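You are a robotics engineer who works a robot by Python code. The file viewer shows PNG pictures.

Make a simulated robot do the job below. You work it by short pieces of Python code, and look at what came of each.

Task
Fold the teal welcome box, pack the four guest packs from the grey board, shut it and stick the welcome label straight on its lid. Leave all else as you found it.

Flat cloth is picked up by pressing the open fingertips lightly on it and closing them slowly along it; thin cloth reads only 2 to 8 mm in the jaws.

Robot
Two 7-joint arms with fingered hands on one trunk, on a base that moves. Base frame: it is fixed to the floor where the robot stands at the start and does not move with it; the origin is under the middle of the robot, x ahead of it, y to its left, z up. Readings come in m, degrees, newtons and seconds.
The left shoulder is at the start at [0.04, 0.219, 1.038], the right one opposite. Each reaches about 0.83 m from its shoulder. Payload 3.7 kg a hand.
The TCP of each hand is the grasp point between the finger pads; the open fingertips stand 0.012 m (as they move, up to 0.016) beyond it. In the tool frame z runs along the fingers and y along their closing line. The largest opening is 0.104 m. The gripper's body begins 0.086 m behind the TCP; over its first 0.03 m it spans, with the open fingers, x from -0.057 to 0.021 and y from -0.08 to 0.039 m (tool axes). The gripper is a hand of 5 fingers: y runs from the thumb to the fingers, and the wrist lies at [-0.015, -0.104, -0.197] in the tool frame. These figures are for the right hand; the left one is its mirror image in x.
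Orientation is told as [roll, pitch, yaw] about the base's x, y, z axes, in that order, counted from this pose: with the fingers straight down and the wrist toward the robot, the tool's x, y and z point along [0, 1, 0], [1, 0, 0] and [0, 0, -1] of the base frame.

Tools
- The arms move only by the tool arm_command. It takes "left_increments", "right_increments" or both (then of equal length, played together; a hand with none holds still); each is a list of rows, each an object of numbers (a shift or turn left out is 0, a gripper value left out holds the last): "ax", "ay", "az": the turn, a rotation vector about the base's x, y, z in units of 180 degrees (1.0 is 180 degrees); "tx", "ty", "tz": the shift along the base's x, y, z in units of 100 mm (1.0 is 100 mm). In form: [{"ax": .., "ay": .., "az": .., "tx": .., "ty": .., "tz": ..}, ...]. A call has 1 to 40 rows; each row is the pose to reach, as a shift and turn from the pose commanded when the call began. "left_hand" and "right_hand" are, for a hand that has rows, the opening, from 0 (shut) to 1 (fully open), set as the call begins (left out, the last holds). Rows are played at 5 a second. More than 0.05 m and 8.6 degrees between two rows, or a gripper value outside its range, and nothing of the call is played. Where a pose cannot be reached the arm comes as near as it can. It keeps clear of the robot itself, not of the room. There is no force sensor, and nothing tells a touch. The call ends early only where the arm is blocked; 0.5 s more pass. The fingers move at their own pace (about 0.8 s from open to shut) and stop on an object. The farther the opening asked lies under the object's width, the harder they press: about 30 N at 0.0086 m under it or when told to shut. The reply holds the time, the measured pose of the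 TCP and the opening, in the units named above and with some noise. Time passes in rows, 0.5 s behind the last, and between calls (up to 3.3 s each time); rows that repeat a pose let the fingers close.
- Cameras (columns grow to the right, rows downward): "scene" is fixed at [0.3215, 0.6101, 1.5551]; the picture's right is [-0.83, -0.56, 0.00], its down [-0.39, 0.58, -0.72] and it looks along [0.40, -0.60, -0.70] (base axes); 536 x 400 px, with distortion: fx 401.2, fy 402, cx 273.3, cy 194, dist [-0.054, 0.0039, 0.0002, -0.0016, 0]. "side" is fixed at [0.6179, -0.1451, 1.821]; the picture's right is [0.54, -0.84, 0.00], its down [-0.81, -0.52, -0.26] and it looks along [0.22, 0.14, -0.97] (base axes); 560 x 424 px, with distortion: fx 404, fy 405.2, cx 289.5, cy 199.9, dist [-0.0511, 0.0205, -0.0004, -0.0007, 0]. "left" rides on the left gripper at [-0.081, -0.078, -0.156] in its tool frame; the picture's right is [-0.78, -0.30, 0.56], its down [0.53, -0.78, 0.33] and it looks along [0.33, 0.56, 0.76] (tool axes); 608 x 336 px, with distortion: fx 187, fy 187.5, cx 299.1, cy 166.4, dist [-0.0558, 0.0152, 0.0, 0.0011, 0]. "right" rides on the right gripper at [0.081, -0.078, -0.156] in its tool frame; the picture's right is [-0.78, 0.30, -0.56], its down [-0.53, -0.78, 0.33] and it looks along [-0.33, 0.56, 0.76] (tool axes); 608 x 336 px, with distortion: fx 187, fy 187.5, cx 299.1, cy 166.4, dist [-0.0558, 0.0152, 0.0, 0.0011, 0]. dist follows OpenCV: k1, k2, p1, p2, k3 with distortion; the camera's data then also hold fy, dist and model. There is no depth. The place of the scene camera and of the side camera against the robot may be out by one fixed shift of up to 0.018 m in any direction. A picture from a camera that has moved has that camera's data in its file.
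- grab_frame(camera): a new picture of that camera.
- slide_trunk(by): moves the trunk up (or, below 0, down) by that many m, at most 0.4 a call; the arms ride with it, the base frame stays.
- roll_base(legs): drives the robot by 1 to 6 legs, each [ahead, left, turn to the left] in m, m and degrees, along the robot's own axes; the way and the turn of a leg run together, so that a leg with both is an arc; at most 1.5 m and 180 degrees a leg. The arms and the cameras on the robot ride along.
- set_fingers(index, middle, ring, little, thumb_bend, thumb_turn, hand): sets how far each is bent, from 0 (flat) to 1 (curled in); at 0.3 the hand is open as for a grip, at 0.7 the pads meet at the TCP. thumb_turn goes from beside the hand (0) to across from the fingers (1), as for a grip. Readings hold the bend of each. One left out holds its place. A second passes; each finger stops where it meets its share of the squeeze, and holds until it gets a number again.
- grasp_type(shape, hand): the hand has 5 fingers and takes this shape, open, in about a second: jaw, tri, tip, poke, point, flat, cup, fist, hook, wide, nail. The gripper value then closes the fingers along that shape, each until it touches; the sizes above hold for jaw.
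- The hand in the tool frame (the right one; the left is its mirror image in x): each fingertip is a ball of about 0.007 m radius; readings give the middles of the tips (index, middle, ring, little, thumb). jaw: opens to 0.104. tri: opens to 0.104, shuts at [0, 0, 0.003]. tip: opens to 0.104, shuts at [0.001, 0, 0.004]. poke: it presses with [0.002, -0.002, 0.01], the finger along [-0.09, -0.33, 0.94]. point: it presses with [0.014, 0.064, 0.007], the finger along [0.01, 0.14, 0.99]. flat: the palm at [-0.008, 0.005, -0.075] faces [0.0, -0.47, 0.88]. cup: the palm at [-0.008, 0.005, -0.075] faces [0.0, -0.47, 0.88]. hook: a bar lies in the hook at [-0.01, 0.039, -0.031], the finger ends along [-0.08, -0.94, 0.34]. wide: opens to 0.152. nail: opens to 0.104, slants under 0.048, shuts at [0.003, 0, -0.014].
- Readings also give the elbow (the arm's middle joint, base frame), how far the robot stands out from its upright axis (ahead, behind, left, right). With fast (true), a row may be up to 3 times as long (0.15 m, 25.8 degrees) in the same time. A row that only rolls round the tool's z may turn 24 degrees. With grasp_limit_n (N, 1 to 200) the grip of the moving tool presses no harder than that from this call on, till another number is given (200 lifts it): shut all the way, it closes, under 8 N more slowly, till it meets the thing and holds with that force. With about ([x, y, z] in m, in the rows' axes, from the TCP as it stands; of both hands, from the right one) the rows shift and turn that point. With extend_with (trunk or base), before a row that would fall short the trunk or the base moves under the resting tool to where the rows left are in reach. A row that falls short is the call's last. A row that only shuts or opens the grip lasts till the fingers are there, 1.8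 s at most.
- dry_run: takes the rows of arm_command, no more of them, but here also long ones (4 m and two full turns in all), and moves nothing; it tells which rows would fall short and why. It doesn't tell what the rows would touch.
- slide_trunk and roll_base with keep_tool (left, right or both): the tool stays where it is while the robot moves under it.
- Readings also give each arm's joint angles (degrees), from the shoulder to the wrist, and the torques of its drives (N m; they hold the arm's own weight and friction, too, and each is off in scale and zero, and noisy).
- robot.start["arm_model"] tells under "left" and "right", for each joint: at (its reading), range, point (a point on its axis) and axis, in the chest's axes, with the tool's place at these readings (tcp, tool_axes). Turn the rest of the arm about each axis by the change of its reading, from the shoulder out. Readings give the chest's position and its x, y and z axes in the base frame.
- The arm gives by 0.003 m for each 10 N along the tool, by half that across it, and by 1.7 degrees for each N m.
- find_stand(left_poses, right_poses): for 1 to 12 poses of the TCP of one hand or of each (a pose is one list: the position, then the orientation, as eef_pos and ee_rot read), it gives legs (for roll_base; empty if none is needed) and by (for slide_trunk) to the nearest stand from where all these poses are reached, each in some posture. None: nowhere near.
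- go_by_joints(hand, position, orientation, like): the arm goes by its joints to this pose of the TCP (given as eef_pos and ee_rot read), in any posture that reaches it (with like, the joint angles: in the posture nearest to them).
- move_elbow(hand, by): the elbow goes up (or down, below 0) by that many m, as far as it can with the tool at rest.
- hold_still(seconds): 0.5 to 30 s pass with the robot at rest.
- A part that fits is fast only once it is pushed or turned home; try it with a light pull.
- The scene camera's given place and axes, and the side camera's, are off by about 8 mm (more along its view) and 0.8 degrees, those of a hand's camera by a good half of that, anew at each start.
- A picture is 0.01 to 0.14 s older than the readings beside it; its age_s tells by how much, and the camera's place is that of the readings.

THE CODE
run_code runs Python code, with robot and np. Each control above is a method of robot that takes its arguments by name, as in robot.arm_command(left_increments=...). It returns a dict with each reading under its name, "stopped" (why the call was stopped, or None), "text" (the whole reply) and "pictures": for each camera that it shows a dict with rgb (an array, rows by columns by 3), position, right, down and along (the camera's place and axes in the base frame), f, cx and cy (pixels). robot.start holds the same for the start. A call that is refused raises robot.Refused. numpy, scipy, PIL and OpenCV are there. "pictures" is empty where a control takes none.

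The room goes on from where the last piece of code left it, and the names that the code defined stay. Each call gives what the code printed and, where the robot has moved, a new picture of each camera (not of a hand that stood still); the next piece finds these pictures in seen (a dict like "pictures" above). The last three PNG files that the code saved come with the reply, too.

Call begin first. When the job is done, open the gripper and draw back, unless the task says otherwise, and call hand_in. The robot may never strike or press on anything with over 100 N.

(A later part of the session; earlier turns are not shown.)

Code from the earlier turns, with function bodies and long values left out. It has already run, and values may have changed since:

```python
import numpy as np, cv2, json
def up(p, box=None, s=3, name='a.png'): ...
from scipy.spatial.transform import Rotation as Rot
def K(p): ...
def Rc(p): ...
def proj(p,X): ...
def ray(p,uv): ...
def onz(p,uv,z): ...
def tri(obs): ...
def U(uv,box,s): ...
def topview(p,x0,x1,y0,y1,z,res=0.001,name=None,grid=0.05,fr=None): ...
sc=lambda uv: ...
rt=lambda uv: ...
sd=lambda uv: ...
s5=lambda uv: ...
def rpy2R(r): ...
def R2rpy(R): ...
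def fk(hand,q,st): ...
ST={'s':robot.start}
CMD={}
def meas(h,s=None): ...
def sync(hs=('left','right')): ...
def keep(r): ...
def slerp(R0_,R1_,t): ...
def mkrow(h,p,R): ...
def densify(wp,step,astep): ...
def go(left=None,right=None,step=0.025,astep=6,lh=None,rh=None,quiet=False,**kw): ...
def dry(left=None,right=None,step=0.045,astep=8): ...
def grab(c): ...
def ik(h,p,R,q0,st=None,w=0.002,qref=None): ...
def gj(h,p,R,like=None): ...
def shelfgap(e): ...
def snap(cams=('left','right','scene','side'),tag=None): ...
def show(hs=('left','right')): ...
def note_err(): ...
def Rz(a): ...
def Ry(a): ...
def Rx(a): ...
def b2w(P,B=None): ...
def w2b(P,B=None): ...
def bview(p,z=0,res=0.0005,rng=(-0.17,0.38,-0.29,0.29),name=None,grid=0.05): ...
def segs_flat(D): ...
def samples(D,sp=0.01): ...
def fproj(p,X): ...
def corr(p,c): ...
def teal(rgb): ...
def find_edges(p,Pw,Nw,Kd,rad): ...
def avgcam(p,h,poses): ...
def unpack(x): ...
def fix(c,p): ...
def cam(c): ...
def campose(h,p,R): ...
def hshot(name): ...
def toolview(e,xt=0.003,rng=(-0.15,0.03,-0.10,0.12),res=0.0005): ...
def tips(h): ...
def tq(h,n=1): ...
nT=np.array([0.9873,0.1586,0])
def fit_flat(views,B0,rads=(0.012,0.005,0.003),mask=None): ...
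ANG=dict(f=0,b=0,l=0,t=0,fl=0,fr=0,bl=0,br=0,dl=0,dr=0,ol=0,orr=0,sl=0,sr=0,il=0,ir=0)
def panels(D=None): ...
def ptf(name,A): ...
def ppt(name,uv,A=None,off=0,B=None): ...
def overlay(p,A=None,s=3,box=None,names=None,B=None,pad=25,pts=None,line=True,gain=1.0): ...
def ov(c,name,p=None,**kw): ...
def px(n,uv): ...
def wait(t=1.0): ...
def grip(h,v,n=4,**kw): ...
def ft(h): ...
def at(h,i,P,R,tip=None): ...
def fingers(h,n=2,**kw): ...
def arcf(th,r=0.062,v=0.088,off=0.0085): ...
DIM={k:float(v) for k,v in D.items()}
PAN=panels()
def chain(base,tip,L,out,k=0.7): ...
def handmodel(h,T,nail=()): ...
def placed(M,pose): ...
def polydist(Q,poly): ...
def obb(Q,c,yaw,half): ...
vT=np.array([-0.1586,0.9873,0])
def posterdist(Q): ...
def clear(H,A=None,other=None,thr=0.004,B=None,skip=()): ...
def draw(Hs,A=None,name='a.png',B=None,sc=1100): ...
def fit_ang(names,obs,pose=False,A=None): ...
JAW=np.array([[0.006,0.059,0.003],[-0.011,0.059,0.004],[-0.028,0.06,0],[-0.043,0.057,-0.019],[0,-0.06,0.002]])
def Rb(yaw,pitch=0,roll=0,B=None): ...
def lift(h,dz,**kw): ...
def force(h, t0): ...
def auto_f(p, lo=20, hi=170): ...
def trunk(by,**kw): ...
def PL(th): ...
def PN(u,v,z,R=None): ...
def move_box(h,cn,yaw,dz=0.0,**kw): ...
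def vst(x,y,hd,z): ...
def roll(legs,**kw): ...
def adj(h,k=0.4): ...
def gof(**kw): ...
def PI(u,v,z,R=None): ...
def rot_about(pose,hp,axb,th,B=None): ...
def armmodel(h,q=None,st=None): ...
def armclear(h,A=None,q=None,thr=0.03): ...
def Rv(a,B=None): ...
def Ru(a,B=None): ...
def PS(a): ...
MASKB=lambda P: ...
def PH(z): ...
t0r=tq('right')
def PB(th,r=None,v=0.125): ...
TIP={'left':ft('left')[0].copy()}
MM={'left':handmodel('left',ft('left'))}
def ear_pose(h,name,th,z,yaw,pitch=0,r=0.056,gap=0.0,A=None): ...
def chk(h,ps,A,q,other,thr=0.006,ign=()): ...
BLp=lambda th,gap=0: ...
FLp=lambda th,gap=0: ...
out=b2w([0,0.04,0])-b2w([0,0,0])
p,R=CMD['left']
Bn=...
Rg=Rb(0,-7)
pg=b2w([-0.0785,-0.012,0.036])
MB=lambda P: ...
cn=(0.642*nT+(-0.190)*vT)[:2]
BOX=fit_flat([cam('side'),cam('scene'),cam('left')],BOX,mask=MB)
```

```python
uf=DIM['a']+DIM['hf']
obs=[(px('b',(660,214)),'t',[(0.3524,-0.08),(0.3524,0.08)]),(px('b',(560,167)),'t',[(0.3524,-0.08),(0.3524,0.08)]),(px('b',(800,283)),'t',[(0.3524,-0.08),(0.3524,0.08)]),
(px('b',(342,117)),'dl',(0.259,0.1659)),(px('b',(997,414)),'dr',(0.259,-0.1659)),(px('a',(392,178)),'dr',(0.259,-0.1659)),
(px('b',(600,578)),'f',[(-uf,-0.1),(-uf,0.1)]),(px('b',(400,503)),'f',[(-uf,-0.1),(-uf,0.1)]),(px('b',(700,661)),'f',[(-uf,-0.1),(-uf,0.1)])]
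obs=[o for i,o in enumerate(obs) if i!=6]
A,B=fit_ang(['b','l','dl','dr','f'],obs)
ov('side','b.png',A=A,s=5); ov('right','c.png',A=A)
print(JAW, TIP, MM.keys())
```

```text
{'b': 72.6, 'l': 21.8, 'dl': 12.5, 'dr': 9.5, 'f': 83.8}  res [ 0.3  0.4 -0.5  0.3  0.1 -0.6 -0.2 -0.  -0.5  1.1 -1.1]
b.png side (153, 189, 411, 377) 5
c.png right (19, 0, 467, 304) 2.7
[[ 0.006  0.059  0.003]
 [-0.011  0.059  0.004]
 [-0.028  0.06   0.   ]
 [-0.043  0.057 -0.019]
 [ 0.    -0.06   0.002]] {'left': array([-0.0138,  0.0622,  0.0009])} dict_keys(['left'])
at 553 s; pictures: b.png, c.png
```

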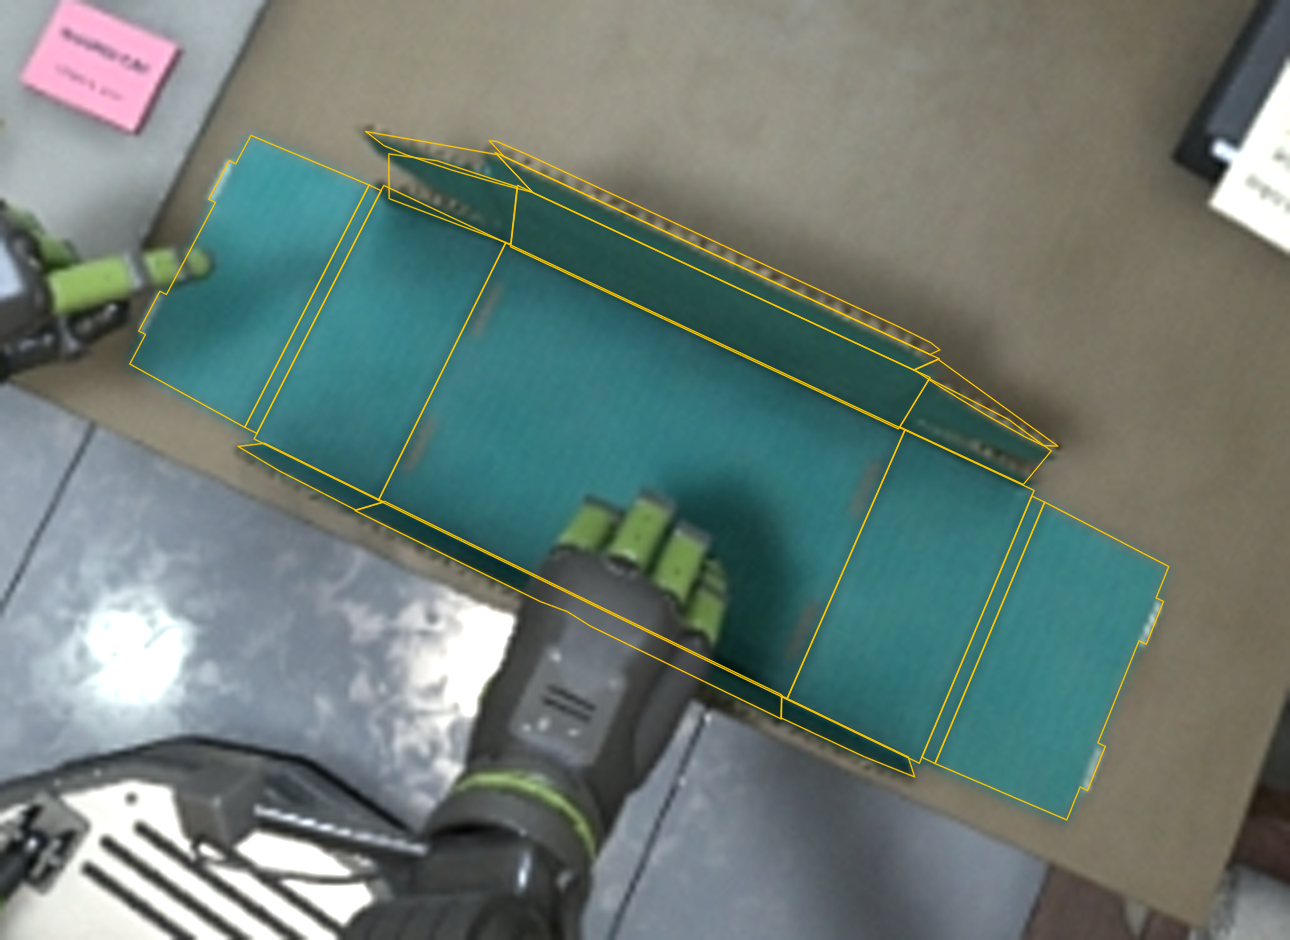

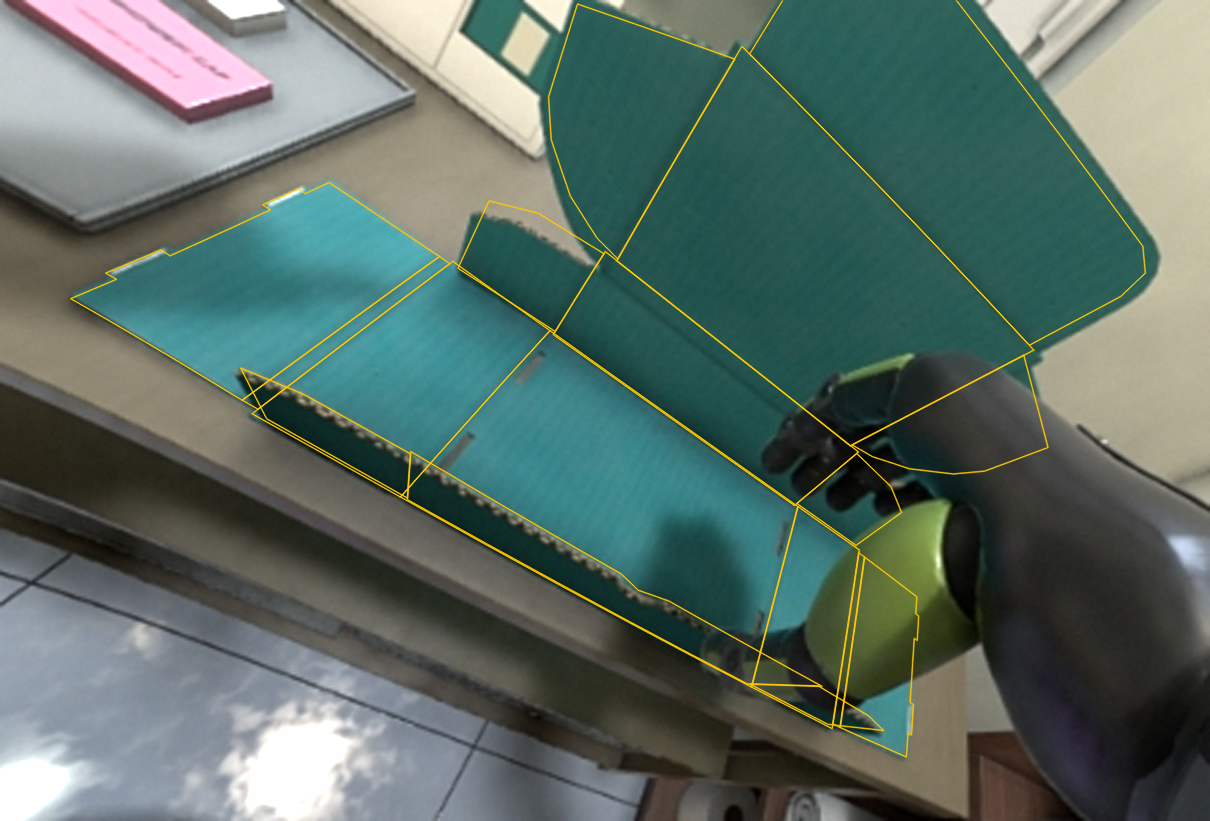

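```python
obs2=obs[:3]+[(px('c',(470,215)),'bl',(0.127,0.1801)),(px('c',(577,5)),'dl',(0.259,0.1659)),(px('c',(235,372)),'fl',(-0.127,0.1801)),(px('c',(520,535)),'f',[(-uf,-0.1),(-uf,0.1)]),
 (px('c',(700,365)),'b',[(0.1447,-0.1),(0.1447,0.1)]),(px('b',(362,129)),'dl',(0.259,0.1659)),(px('b',(1060,441)),'dr',(0.259,-0.1659)),(px('b',(920,425)),'br',[(0.143,-0.1112),(0.139,-0.154)])]
A,B=fit_ang(['b','l','f','dl','dr','bl'],obs2)
ov('side','b.png',A=A,s=5); ov('right','c.png',A=A)
```

```text
{'b': 97.9, 'l': -11.9, 'f': 80.1, 'dl': 0.5, 'dr': -4.8, 'bl': 0.9}  res [ 0.2  0.3 -0.6 -0.5 -0.6 -0.4 -5.2 -1.5  1.  -1.6 -0.6 -0.4 -0.   0.4  0.1 -3.1]
b.png side (153, 189, 411, 377) 5
c.png right (19, 0, 470, 304) 2.7
at 553 s; pictures: b.png, c.png
```

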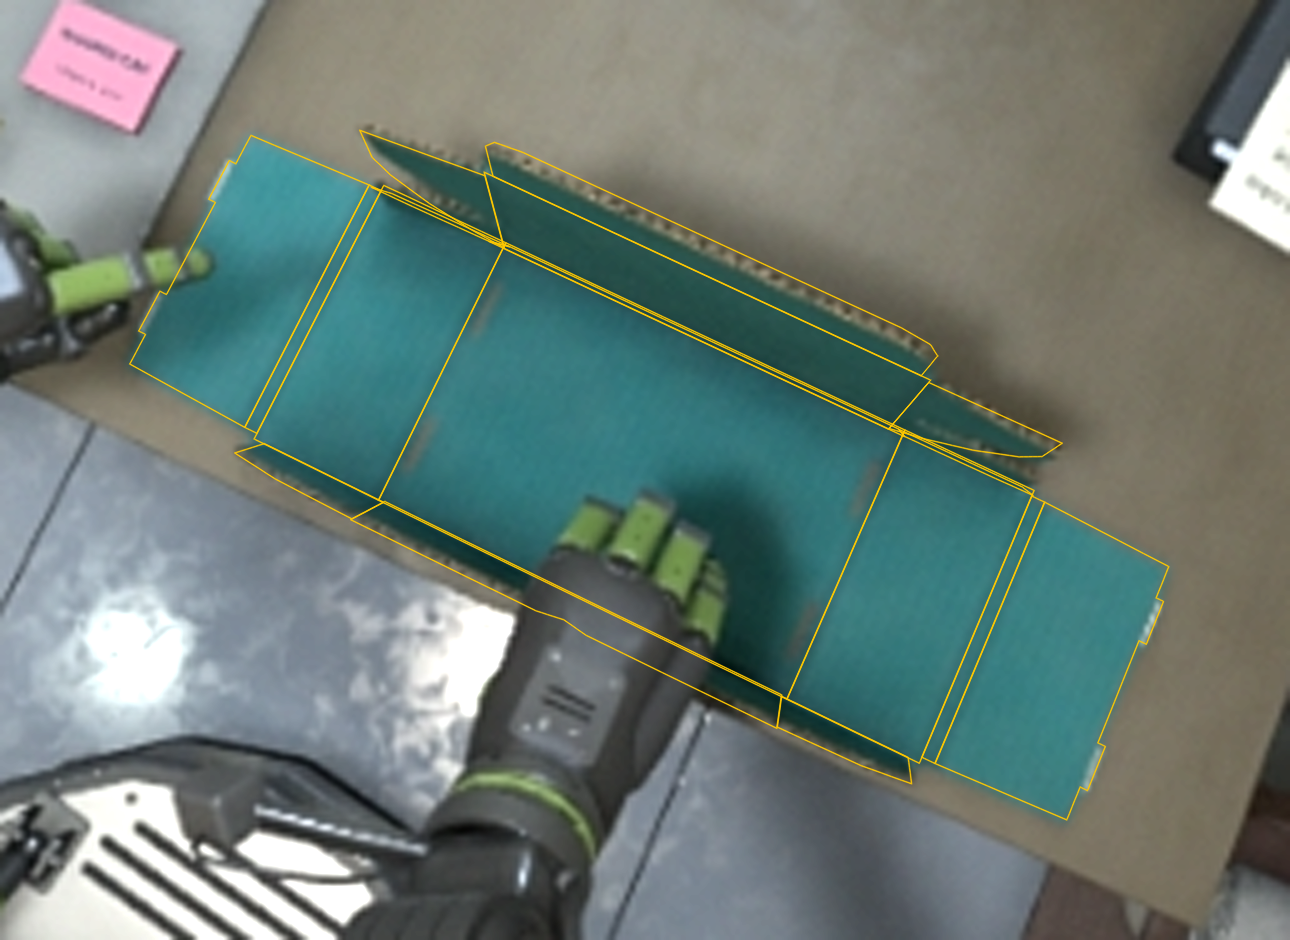

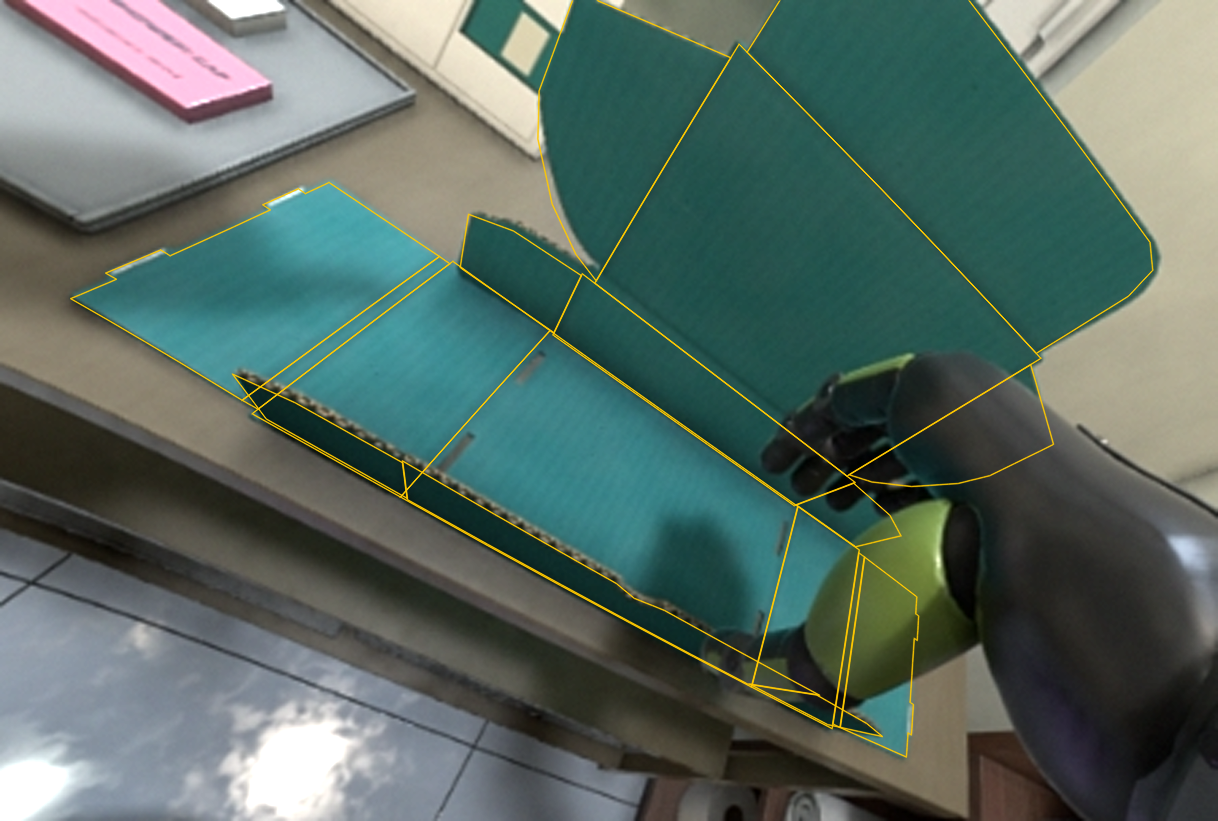

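```python
A0=dict(ANG,l=0,dl=1,dr=0,f=82.5,b=88)
A,B=fit_ang(['b'],[obs2[i] for i in (0,1,2,4,8,9)],A=A0)
ANG.update(A)
ov('right','c.png',A=A); ov('side','b.png',A=A,s=4)
```

```text
{'b': 89.3}  res [ 0.9  1.   0.1  1.5 -6.4  0.2 -1.5  0.4  0.7]
c.png right (19, 0, 471, 304) 2.7
b.png side (153, 188, 411, 377) 4
at 553 s; pictures: c.png, b.png
```

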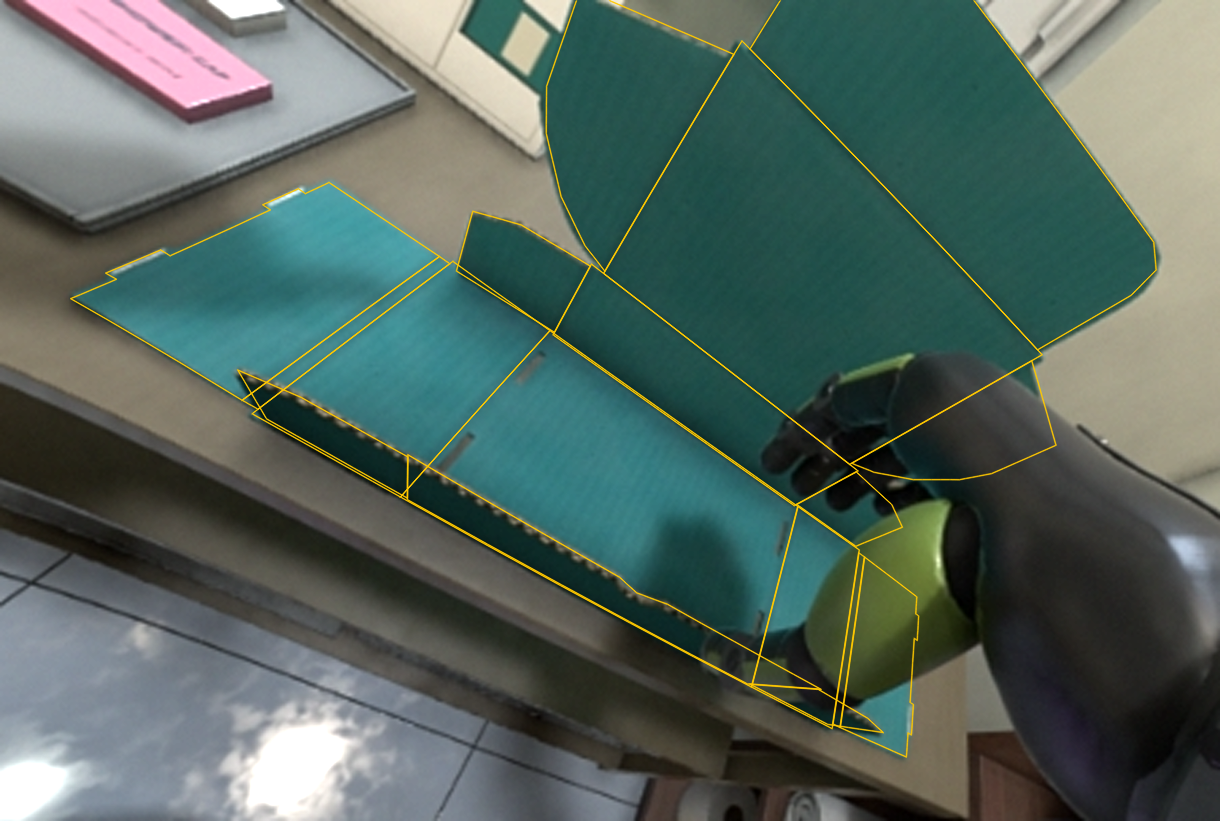

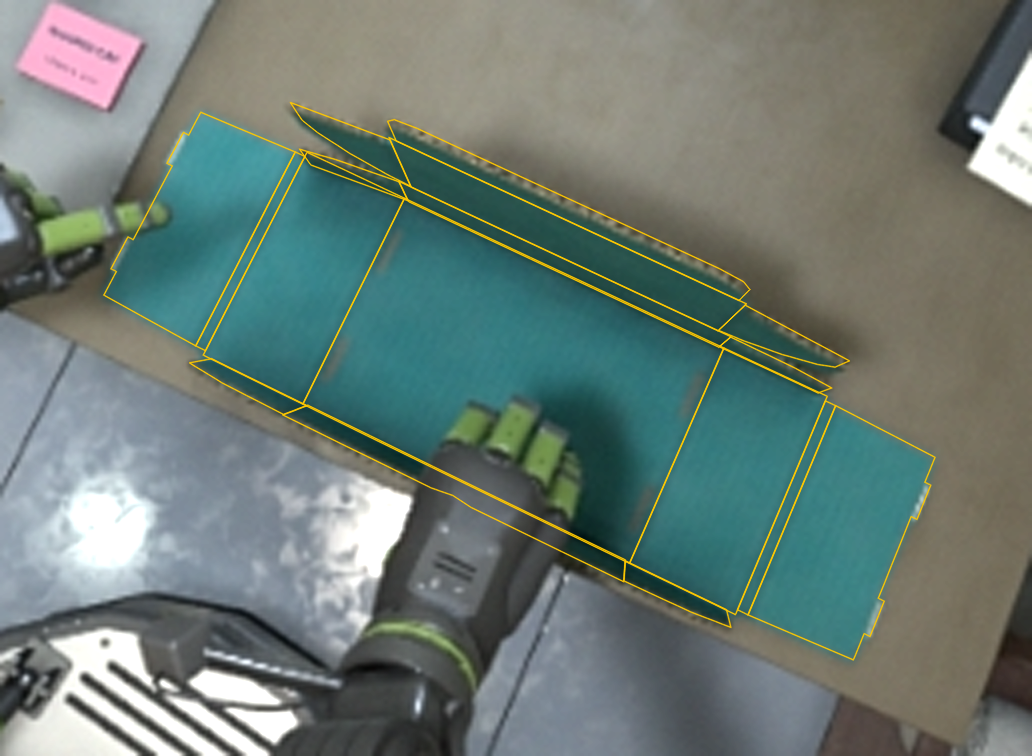

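```python
MM['right']=handmodel('right',JAW)
qR=np.array(ST['s']['right_joint angles']); qL=np.array(ST['s']['left_joint angles'])
for yaw in (60,70,80,90):
    for c in [(-0.02,-0.015),(-0.01,-0.015)]:
        ps=(b2w([c[0],c[1],0.0095]),Rb(yaw))
        q,c_,e=chk('right',ps,ANG,qR,None,thr=0.012,ign=('idxT:base','midT:base','rngT:base','thT:base'))
        print(yaw,c,np.round(q),{k:v for k,v in c_.items() if 'base' not in k and 'table' not in k},e)
HOLD=(b2w([-0.02,-0.015,0.0095]),Rb(80)); oth=placed(MM['right'],HOLD)
q=qL
for th in (5,20,40,60,80,100,115,125):
    q,c_,e=chk('left',BLp(th),dict(ANG,bl=th),q,oth); print('bl',th,np.round(q),c_,e)
for th in (0,20,40,60,80,100,115,125):
    q,c_,e=chk('left',FLp(th),dict(ANG,bl=90,fl=th),q,oth); print('fl',th,np.round(q),c_,e)
print(ft('left').round(3))
```

```text
60 (-0.02, -0.015) [ 43.  18. -32.  71.  61. -76. -46.] {} (np.float64(0.0), np.float64(0.167))
60 (-0.01, -0.015) [ 45.  17. -31.  68.  60. -76. -47.] {'lit2:b': 10.6, 'litT:b': 9.9} (np.float64(0.0), np.float64(0.173))
70 (-0.02, -0.015) [ 45.  16. -30.  65.  63. -81. -58.] {} (np.float64(0.0), np.float64(0.178))
70 (-0.01, -0.015) [ 47.  14. -29.  61.  63. -81. -60.] {} (np.float64(0.0), np.float64(0.184))
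80 (-0.02, -0.015) [ 49.  13. -28.  58.  64. -86. -70.] {} (np.float64(0.0), np.float64(0.189))
80 (-0.01, -0.015) [ 51.  12. -28.  53.  64. -86. -72.] {} (np.float64(0.0), np.float64(0.196))
90 (-0.02, -0.015) [ 52.  10. -27.  49.  64. -91. -82.] {} (np.float64(0.0), np.float64(0.202))
90 (-0.01, -0.015) [ 55.   9. -27.  44.  63. -91. -84.] {'wrist:l': 7.2, 'wrist:t': 9.2, 'wrist:dr': 4.8} (np.float64(0.0), np.float64(0.209))
bl 5 [ 56.  31. -57.  72.  69. -57. -17.] {'idx2:bl': 0.5, 'idxT:bl': 0.5} (np.float64(0.0), '')
bl 20 [ 54.  33. -57.  79.  65. -57. -10.] {'idx2:bl': 0.5, 'idxT:bl': 0.5} (np.float64(0.0), '')
bl 40 [ 52.  34. -58.  86.  59. -58.   1.] {'idx2:bl': 0.4, 'idxT:bl': 0.5} (np.float64(0.0), '')
bl 60 [ 51.  34. -58.  91.  52. -60.  10.] {'idx2:bl': -0.2, 'idxT:bl': -0.2} (np.float64(0.0), '')
bl 80 [ 50.  32. -59.  93.  48. -62.  14.] {'idx2:bl': -1.1, 'idxT:bl': -1.1} (np.float64(0.0), '')
bl 100 [ 50.  29. -59.  93.  46. -63.  18.] {'idx2:bl': -1.8, 'idxT:bl': -1.8} (np.float64(0.0), '')
bl 115 [ 51.  27. -60.  91.  44. -64.  19.] {'idx2:bl': -2.2, 'idxT:bl': -2.2} (np.float64(0.0), '')
bl 125 [ 51.  25. -60.  90.  43. -64.  20.] {'idx2:bl': -2.4, 'idxT:bl': -2.4, 'HAND idx2:mid1': 25.1} (np.float64(0.0), '')
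fl 0 [ 35.  46. -56. 123.  32. -63.  34.] {'idx2:fl': -3.2, 'idxT:fl': -3.2} (np.float64(0.0), '')
fl 20 [ 38.  46. -56. 119.  38. -60.  28.] {'idx2:fl': -3.2, 'idxT:fl': -3.2} (np.float64(0.0), '')
fl 40 [ 41.  45. -57. 114.  42. -59.  23.] {'idx2:fl': -2.9, 'idxT:fl': -2.9} (np.float64(0.0), '')
fl 60 [ 45.  43. -57. 106.  54. -55.   7.] {'idx2:fl': -2.3, 'idxT:fl': -2.3} (np.float64(0.0), '')
fl 80 [ 48.  39. -58.  98.  65. -55.  -8.] {'idx2:fl': -1.5, 'idxT:fl': -1.5} (np.float64(0.0), '')
fl 100 [ 51.  34. -58.  89.  74. -57. -23.] {'idx2:fl': -0.7, 'idxT:fl': -0.7} (np.float64(0.0), '')
fl 115 [ 53.  32. -58.  85.  77. -58. -29.] {'idx2:fl': -0.0, 'idxT:fl': -0.0} (np.float64(0.0), '')
fl 125 [ 53.  31. -59.  86.  75. -58. -27.] {'idx2:fl': 0.5, 'idxT:fl': 0.5, 'HAND idxT:idx1': 29.9} (np.float64(0.0), '')
[[-0.013  0.063 -0.   ]
 [ 0.01  -0.007 -0.056]
 [ 0.025 -0.01  -0.063]
 [ 0.037 -0.01  -0.067]
 [-0.018  0.03  -0.027]]
at 553 s; pictures: none, as the robot has not moved
```

```python
P0=b2w([-0.045,-0.015,0.135])
gof(right=[(P0,Rb(40,-3)),(b2w([-0.022,-0.015,0.125]),Rb(78))],rh=1.0)
print(ft('right').round(4))
gof(right=(b2w([-0.02,-0.015,0.022]),Rb(78)),step=0.015)
t0R=tq('right').copy()
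for z in (0.012,0.008,0.004,0.0):
    go(right=(b2w([-0.02,-0.015,z]),Rb(78)),quiet=True)
    print(z,w2b(meas('right')[0]).round(4),force('right',t0R),ft('right')[[0,1,2,4]].round(3).tolist())
```

```text
right [ 0.6421 -0.104   0.8889] [-0.2  0.  85.9] err mm [-2.3  0.2 -0.5] deg [-0.  -0.2 -0. ] open 0.0981 
   q [59.9, 22.8, -41.1, 71.2, 79.9, -87.9, -52.0] elbow [0.396, -0.3308, 1.0007] gap 0.136
[[ 0.0063  0.0599  0.003 ]
 [-0.0105  0.0586  0.0041]
 [-0.0268  0.0601  0.0009]
 [-0.0436  0.057  -0.0192]
 [ 0.0002 -0.0588  0.0008]]
right [ 0.6457 -0.1017  0.7852] [ 0.  -0.1 85.7] err mm [-0.7  2.2 -1.2] deg [ 0.1 -0.  -0.2] open 0.0981 
   q [52.5, 19.9, -42.6, 61.9, 76.7, -79.0, -62.7] elbow [0.3777, -0.3162, 0.9642] gap 0.153
0.012 [-0.0205 -0.014   0.0096] [ 0.3  0.6 -0.3] [[0.006, 0.06, 0.003], [-0.01, 0.059, 0.004], [-0.027, 0.06, 0.001], [0.0, -0.059, 0.001]]
0.008 [-0.0197 -0.0147  0.0098] [ 0.5  1.4 -3.7] [[0.006, 0.06, 0.003], [-0.01, 0.059, 0.004], [-0.027, 0.06, 0.001], [0.0, -0.059, 0.001]]
0.004 [-0.0191 -0.014   0.0092] [ 1.1  1.  -6.9] [[0.006, 0.06, 0.003], [-0.011, 0.06, 0.003], [-0.027, 0.06, 0.001], [0.0, -0.059, 0.001]]
0.0 [-0.0186 -0.0136  0.0071] [  1.4   1.1 -11.3] [[0.006, 0.06, 0.003], [-0.011, 0.059, 0.003], [-0.027, 0.06, 0.001], [-0.0, -0.059, 0.001]]
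at 561 s; pictures: scene, right, side
```

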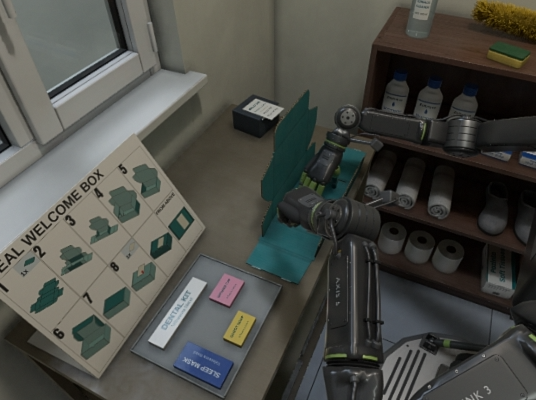

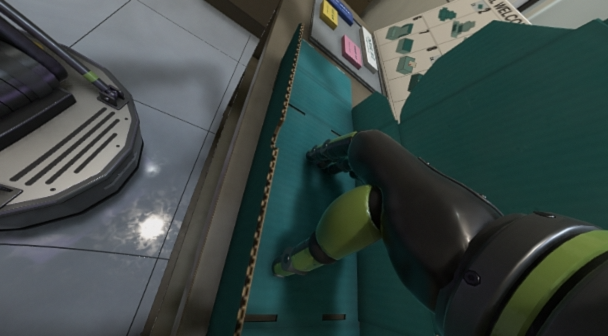

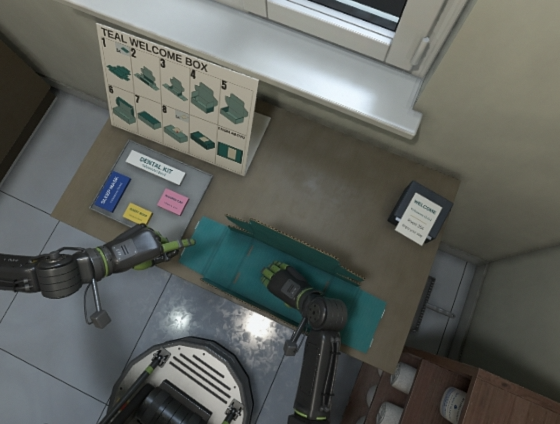

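```python
TOL={'left':0.012,'right':0.012}
def go(left=None,right=None,step=0.025,astep=6,lh=None,rh=None,quiet=False,tol=None,**kw):
    wp={h:(w if isinstance(w,list) else [w]) for h,w in(('left',left),('right',right)) if w is not None}
    D=densify(wp,step,astep); n=len(D[list(D)[0]]); r=None
    for a in range(0,n,40):
        args=dict(kw)
        for h in D: args[h+'_increments']=[mkrow(h,*x) for x in D[h][a:a+40]]
        if a==0:
            if lh is not None: args['left_hand']=lh
            if rh is not None: args['right_hand']=rh
        r=keep(robot.arm_command(**args))
        for h in D: CMD[h]=D[h][min(a+40,n)-1]
        bad=r.get('stopped') or any(np.linalg.norm(meas(h)[0]-CMD[h][0])>(tol or TOL[h]) for h in D)
        if bad:
            print('!! off target'); print(r['text'][:600]); show(list(D)); sync(list(D)); raise RuntimeError('move fell short')
    if not quiet: show(list(D))
    return r
def tb(h):  # fingertips in box frame
    p,R=meas(h); return w2b(p+ft(h)@R.T)
go(right=(b2w([-0.02,-0.015,-0.004]),Rb(78,-0.7)),tol=0.018)
print(force('right',t0R)); print(tb('right').round(4))
# left approach
p1,R1=BLp(5,0.012)
print(w2b(p1+R1@TIP['left']))
pA=(p1+Rz(BOX['yaw'])@np.array([-0.02,0.09,0.08]),R1); pB=(p1+Rz(BOX['yaw'])@np.array([0.005,0.06,0.0]),R1)
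q=qL
for ps in (pA,pB,(p1,R1)):
    q,c_,e=chk('left',ps,ANG,q,placed(MM['right'],CMD['right']),thr=0.015); print(np.round(q),c_,e)
```

```text
right [ 0.6467 -0.1019  0.7724] [-0.4 -1.6 86. ] err mm [ 0.3  2.  12. ] deg [ 0.9 -0.5  0.1] open 0.0944 
   q [51.5, 19.1, -42.0, 59.1, 77.3, -77.3, -66.3] elbow [0.3768, -0.313, 0.9584] gap 0.157
[  3.1   1.3 -17.7]
[[-0.0132  0.0469  0.0066]
 [ 0.003   0.042   0.0049]
 [ 0.0192  0.0402  0.009 ]
 [ 0.0348  0.0332  0.0291]
 [-0.0311 -0.0696  0.0053]]
[0.0891 0.1704 0.031 ]
[ 58.  44. -49.  80.  78. -68. -22.] {} (np.float64(0.0), '')
[ 55.  35. -52.  67.  75. -59. -29.] {} (np.float64(0.0), '')
[ 56.  29. -54.  68.  69. -59. -21.] {'idx2:bl': 12.2, 'idxT:bl': 12.5, 'thT:bl': 8.1} (np.float64(0.0), '')
at 563 s; pictures: scene, side
```

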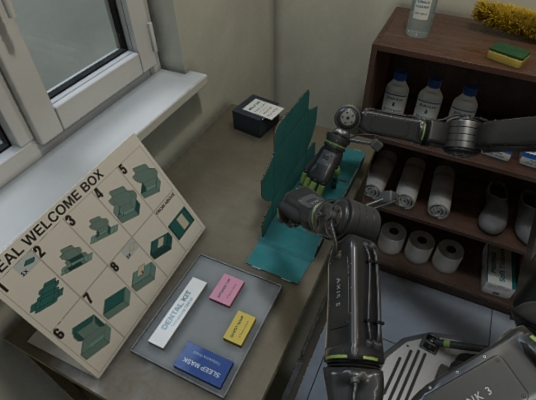

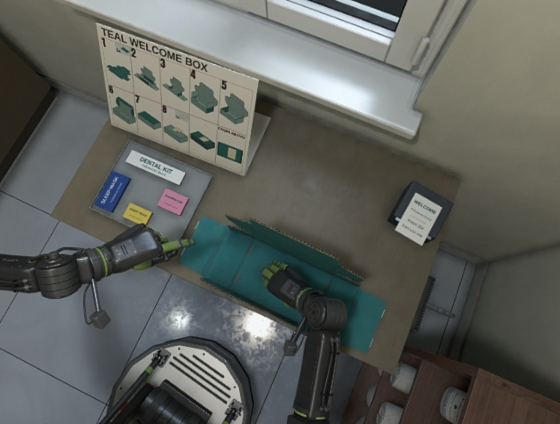

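```python
gof(left=[pA,pB],quiet=True)
gof(left=(p1,R1),step=0.015)
t0L=tq('left').copy()
for th in (5,15,25,35):
    go(left=BLp(th),step=0.006,quiet=True); print(th,force('left',t0L),(tb('left')[0]*1000).round(1))
ov('side','b.png',A=dict(ANG,bl=35)); ov('right','c.png',A=dict(ANG,bl=35),box=(200,0,480,200))
```

```text
left [0.6978 0.1481 0.7969] [  0.    0.  -46.3] err mm [ 1.9 -1.1  0.6] deg [ 0.  0. -0.] open 0.0 
   q [60.6, 31.3, -63.3, 68.1, 74.8, -54.3, -19.4] elbow [0.3738, 0.3669, 1.0014] 
5 [-0.9  0.   0.1] [ 80.  169.7  32.4]
15 [-0.5  0.  -1. ] [ 66.4 166.3  31.7]
25 [-1.   0.1 -0.3] [ 58.6 164.1  34.4]
35 [-4.9 -4.1 -0.5] [ 55.3 166.1  34.7]
b.png side (153, 188, 411, 377) 4.7
c.png right (200, 0, 480, 200) 4.3
at 574 s; pictures: scene, left, side, b.png, c.png
```

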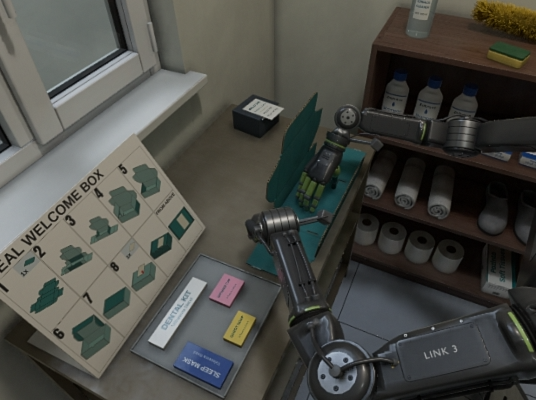

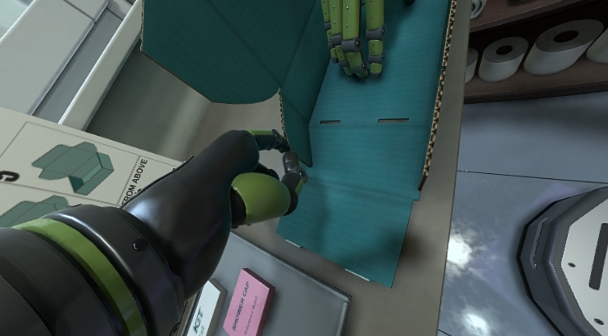

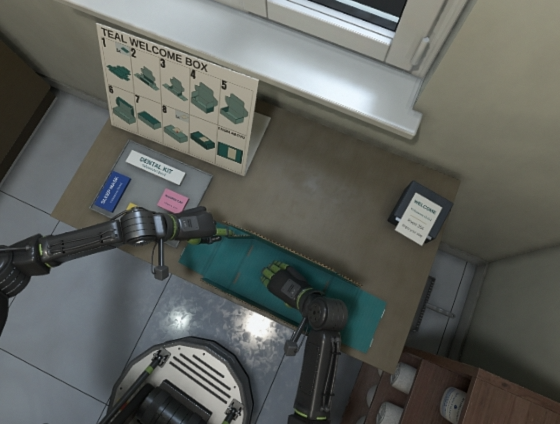

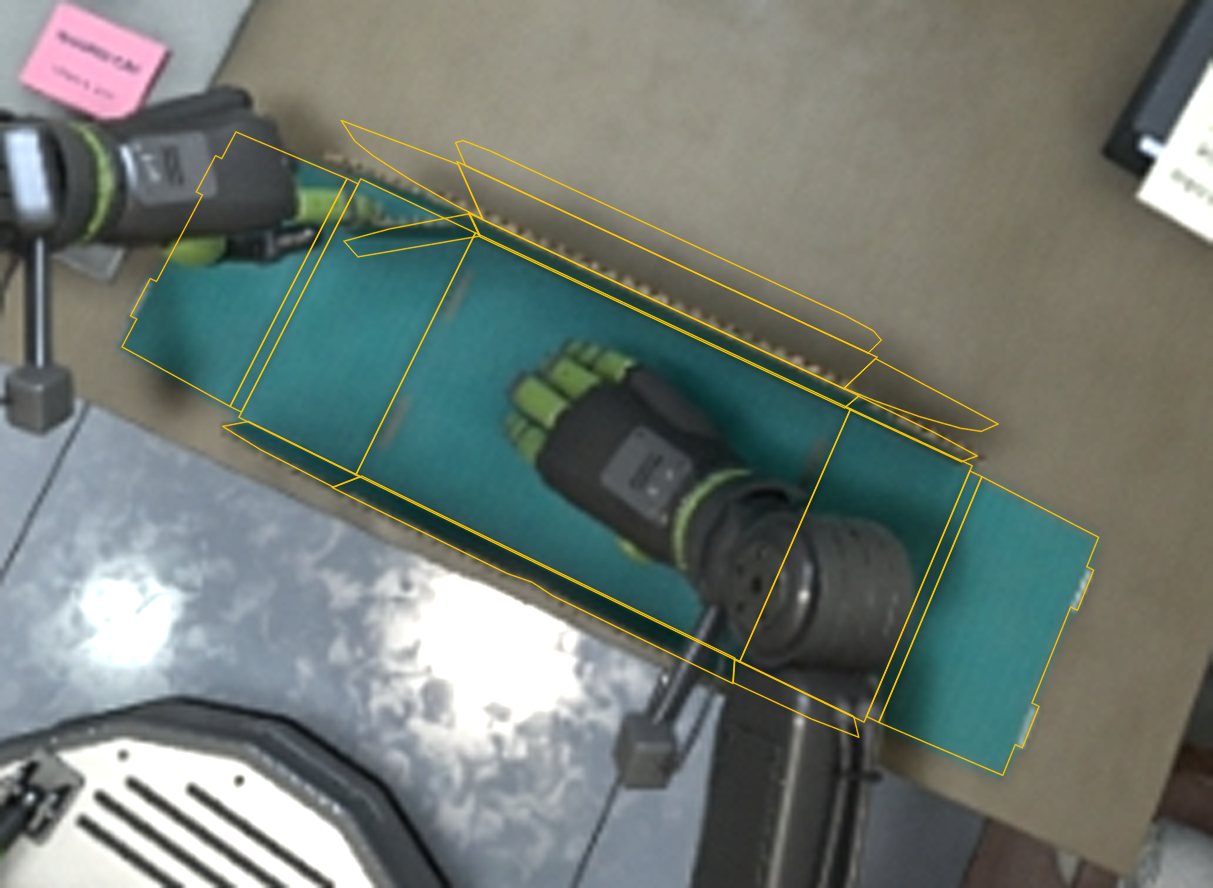

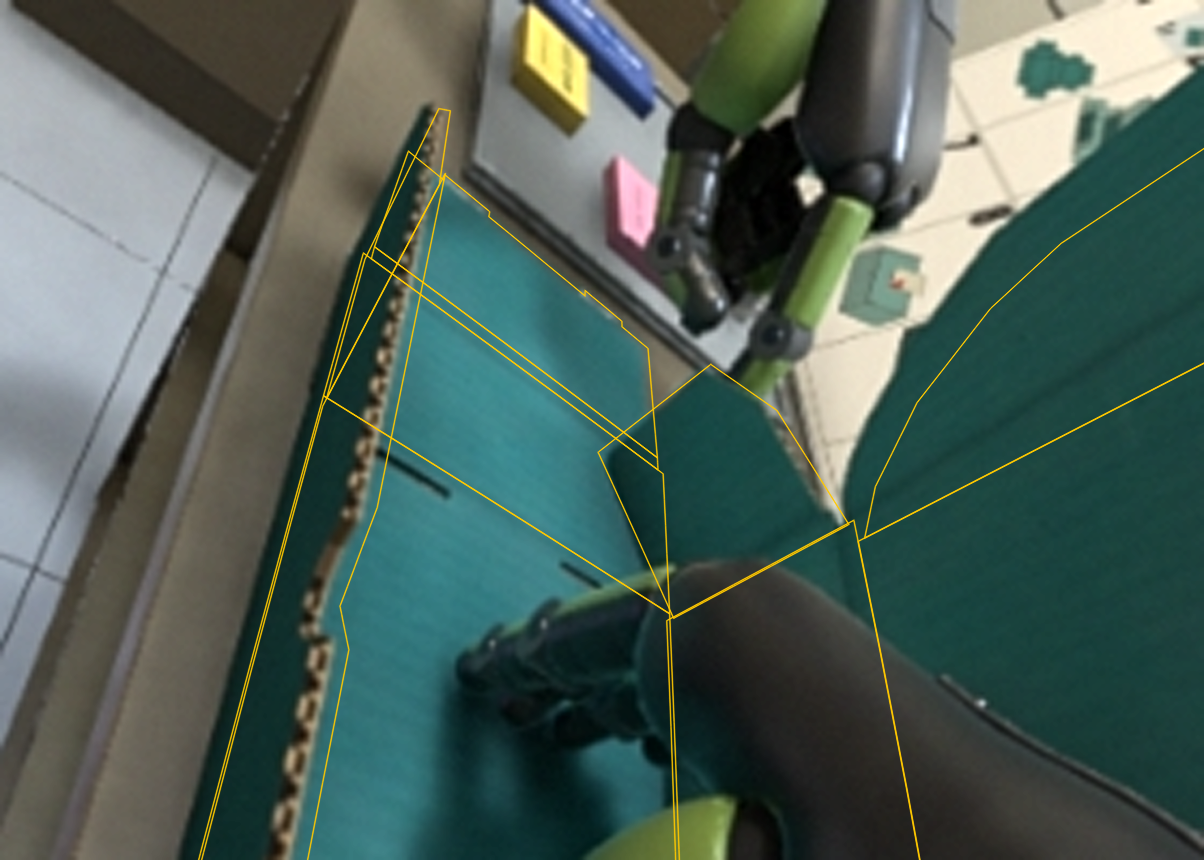

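```python
go(left=[BLp(20),BLp(5,0.012)],step=0.008,quiet=True); adj('left')
def earp(h,name,th,z,yaw,r=0.056,gap=0.0,lead=10,A=None,pitch=0):
    A=dict(A or ANG,**{name:th}); s=1 if name[1]=='l' else -1; sb=(1 if name[0]=='b' else -1); u=(DIM['a']+z)*sb
    P=ppt(name,[(u,s*(DIM['bw']+r))],A,-0.0092-gap)[0]
    d=Rz(BOX['yaw'])@np.array([-sb*np.cos(np.radians(th)),-s*np.sin(np.radians(th)),0])
    R=Rb(yaw,pitch); f=R@np.array([0.01 if h=='right' else -0.01,0.14,0.99]); a=max(0,lead-np.degrees(np.arcsin(f@d)))
    k=np.cross([0,0,-1.],d); R=Rot.from_rotvec(k*np.radians(a)).as_matrix()@R
    return at(h,0,P,R,TIP[h])
BL2=lambda th,gap=0,z=0.0125: earp('left','bl',th,z,np.interp(th,[0,60,125],[-72,-60,-55]),r=0.057,gap=gap,lead=11)
q=np.array(ST['s']['left_joint angles']); oth=placed(MM['right'],meas('right'))
for th in (5,20,40,60,80,100,115,125):
    q,c_,e=chk('left',BL2(th),dict(ANG,bl=th),q,oth); print('bl',th,np.round(q),c_,e)
ov('side','b.png',A=dict(ANG,bl=10)); ov('left','c.png',A=dict(ANG,bl=10),box=(200,20,480,260))
```

```text
bl 5 [ 68.  13. -54.  22.  90. -74. -62.] {'idx2:bl': 3.6, 'idxT:bl': 0.2, 'idxT:ol': 5.1} (np.float64(0.0001), '')
bl 20 [ 60.  23. -54.  46.  89. -69. -49.] {'idx2:bl': 2.7, 'idxT:bl': 0.2, 'idxT:ol': 4.8} (np.float64(0.0), '')
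bl 40 [ 54.  29. -54.  64.  84. -61. -37.] {'idx2:bl': 1.5, 'idxT:bl': 0.2, 'idxT:ol': 5.0} (np.float64(0.0), '')
bl 60 [ 50.  33. -55.  76.  76. -56. -24.] {'idx1:bl': 5.9, 'idx2:bl': 0.3, 'idxT:bl': 0.2, 'idxT:ol': 5.2} (np.float64(0.0), '')
bl 80 [ 49.  32. -56.  82.  68. -54. -16.] {'idx1:bl': 5.0, 'idx2:bl': -0.8, 'idxT:bl': -0.8, 'idxT:ol': 5.3} (np.float64(0.0), '')
bl 100 [ 49.  30. -57.  84.  61. -54.  -9.] {'idxT:base': 5.4, 'idx1:bl': 4.3, 'idx2:bl': -1.7, 'idxT:bl': -1.7} (np.float64(0.0), '')
bl 115 [ 49.  28. -58.  84.  57. -55.  -5.] {'idxT:base': 5.3, 'idx1:bl': 3.8, 'idx2:bl': -2.0, 'idxT:bl': -2.0, 'HAND idx2:mid2': 29.5} (np.float64(0.0), '')
bl 125 [ 50.  26. -58.  83.  55. -55.  -3.] {'idxT:base': 5.3, 'idx1:bl': 3.7, 'idx2:bl': -2.1, 'idxT:bl': -2.1, 'HAND idx2:mid2': 22.0} (np.float64(0.0), '')
b.png side (153, 188, 411, 377) 4.7
c.png left (200, 20, 480, 260) 4.2
at 580 s; pictures: scene, left, side, b.png, c.png
```

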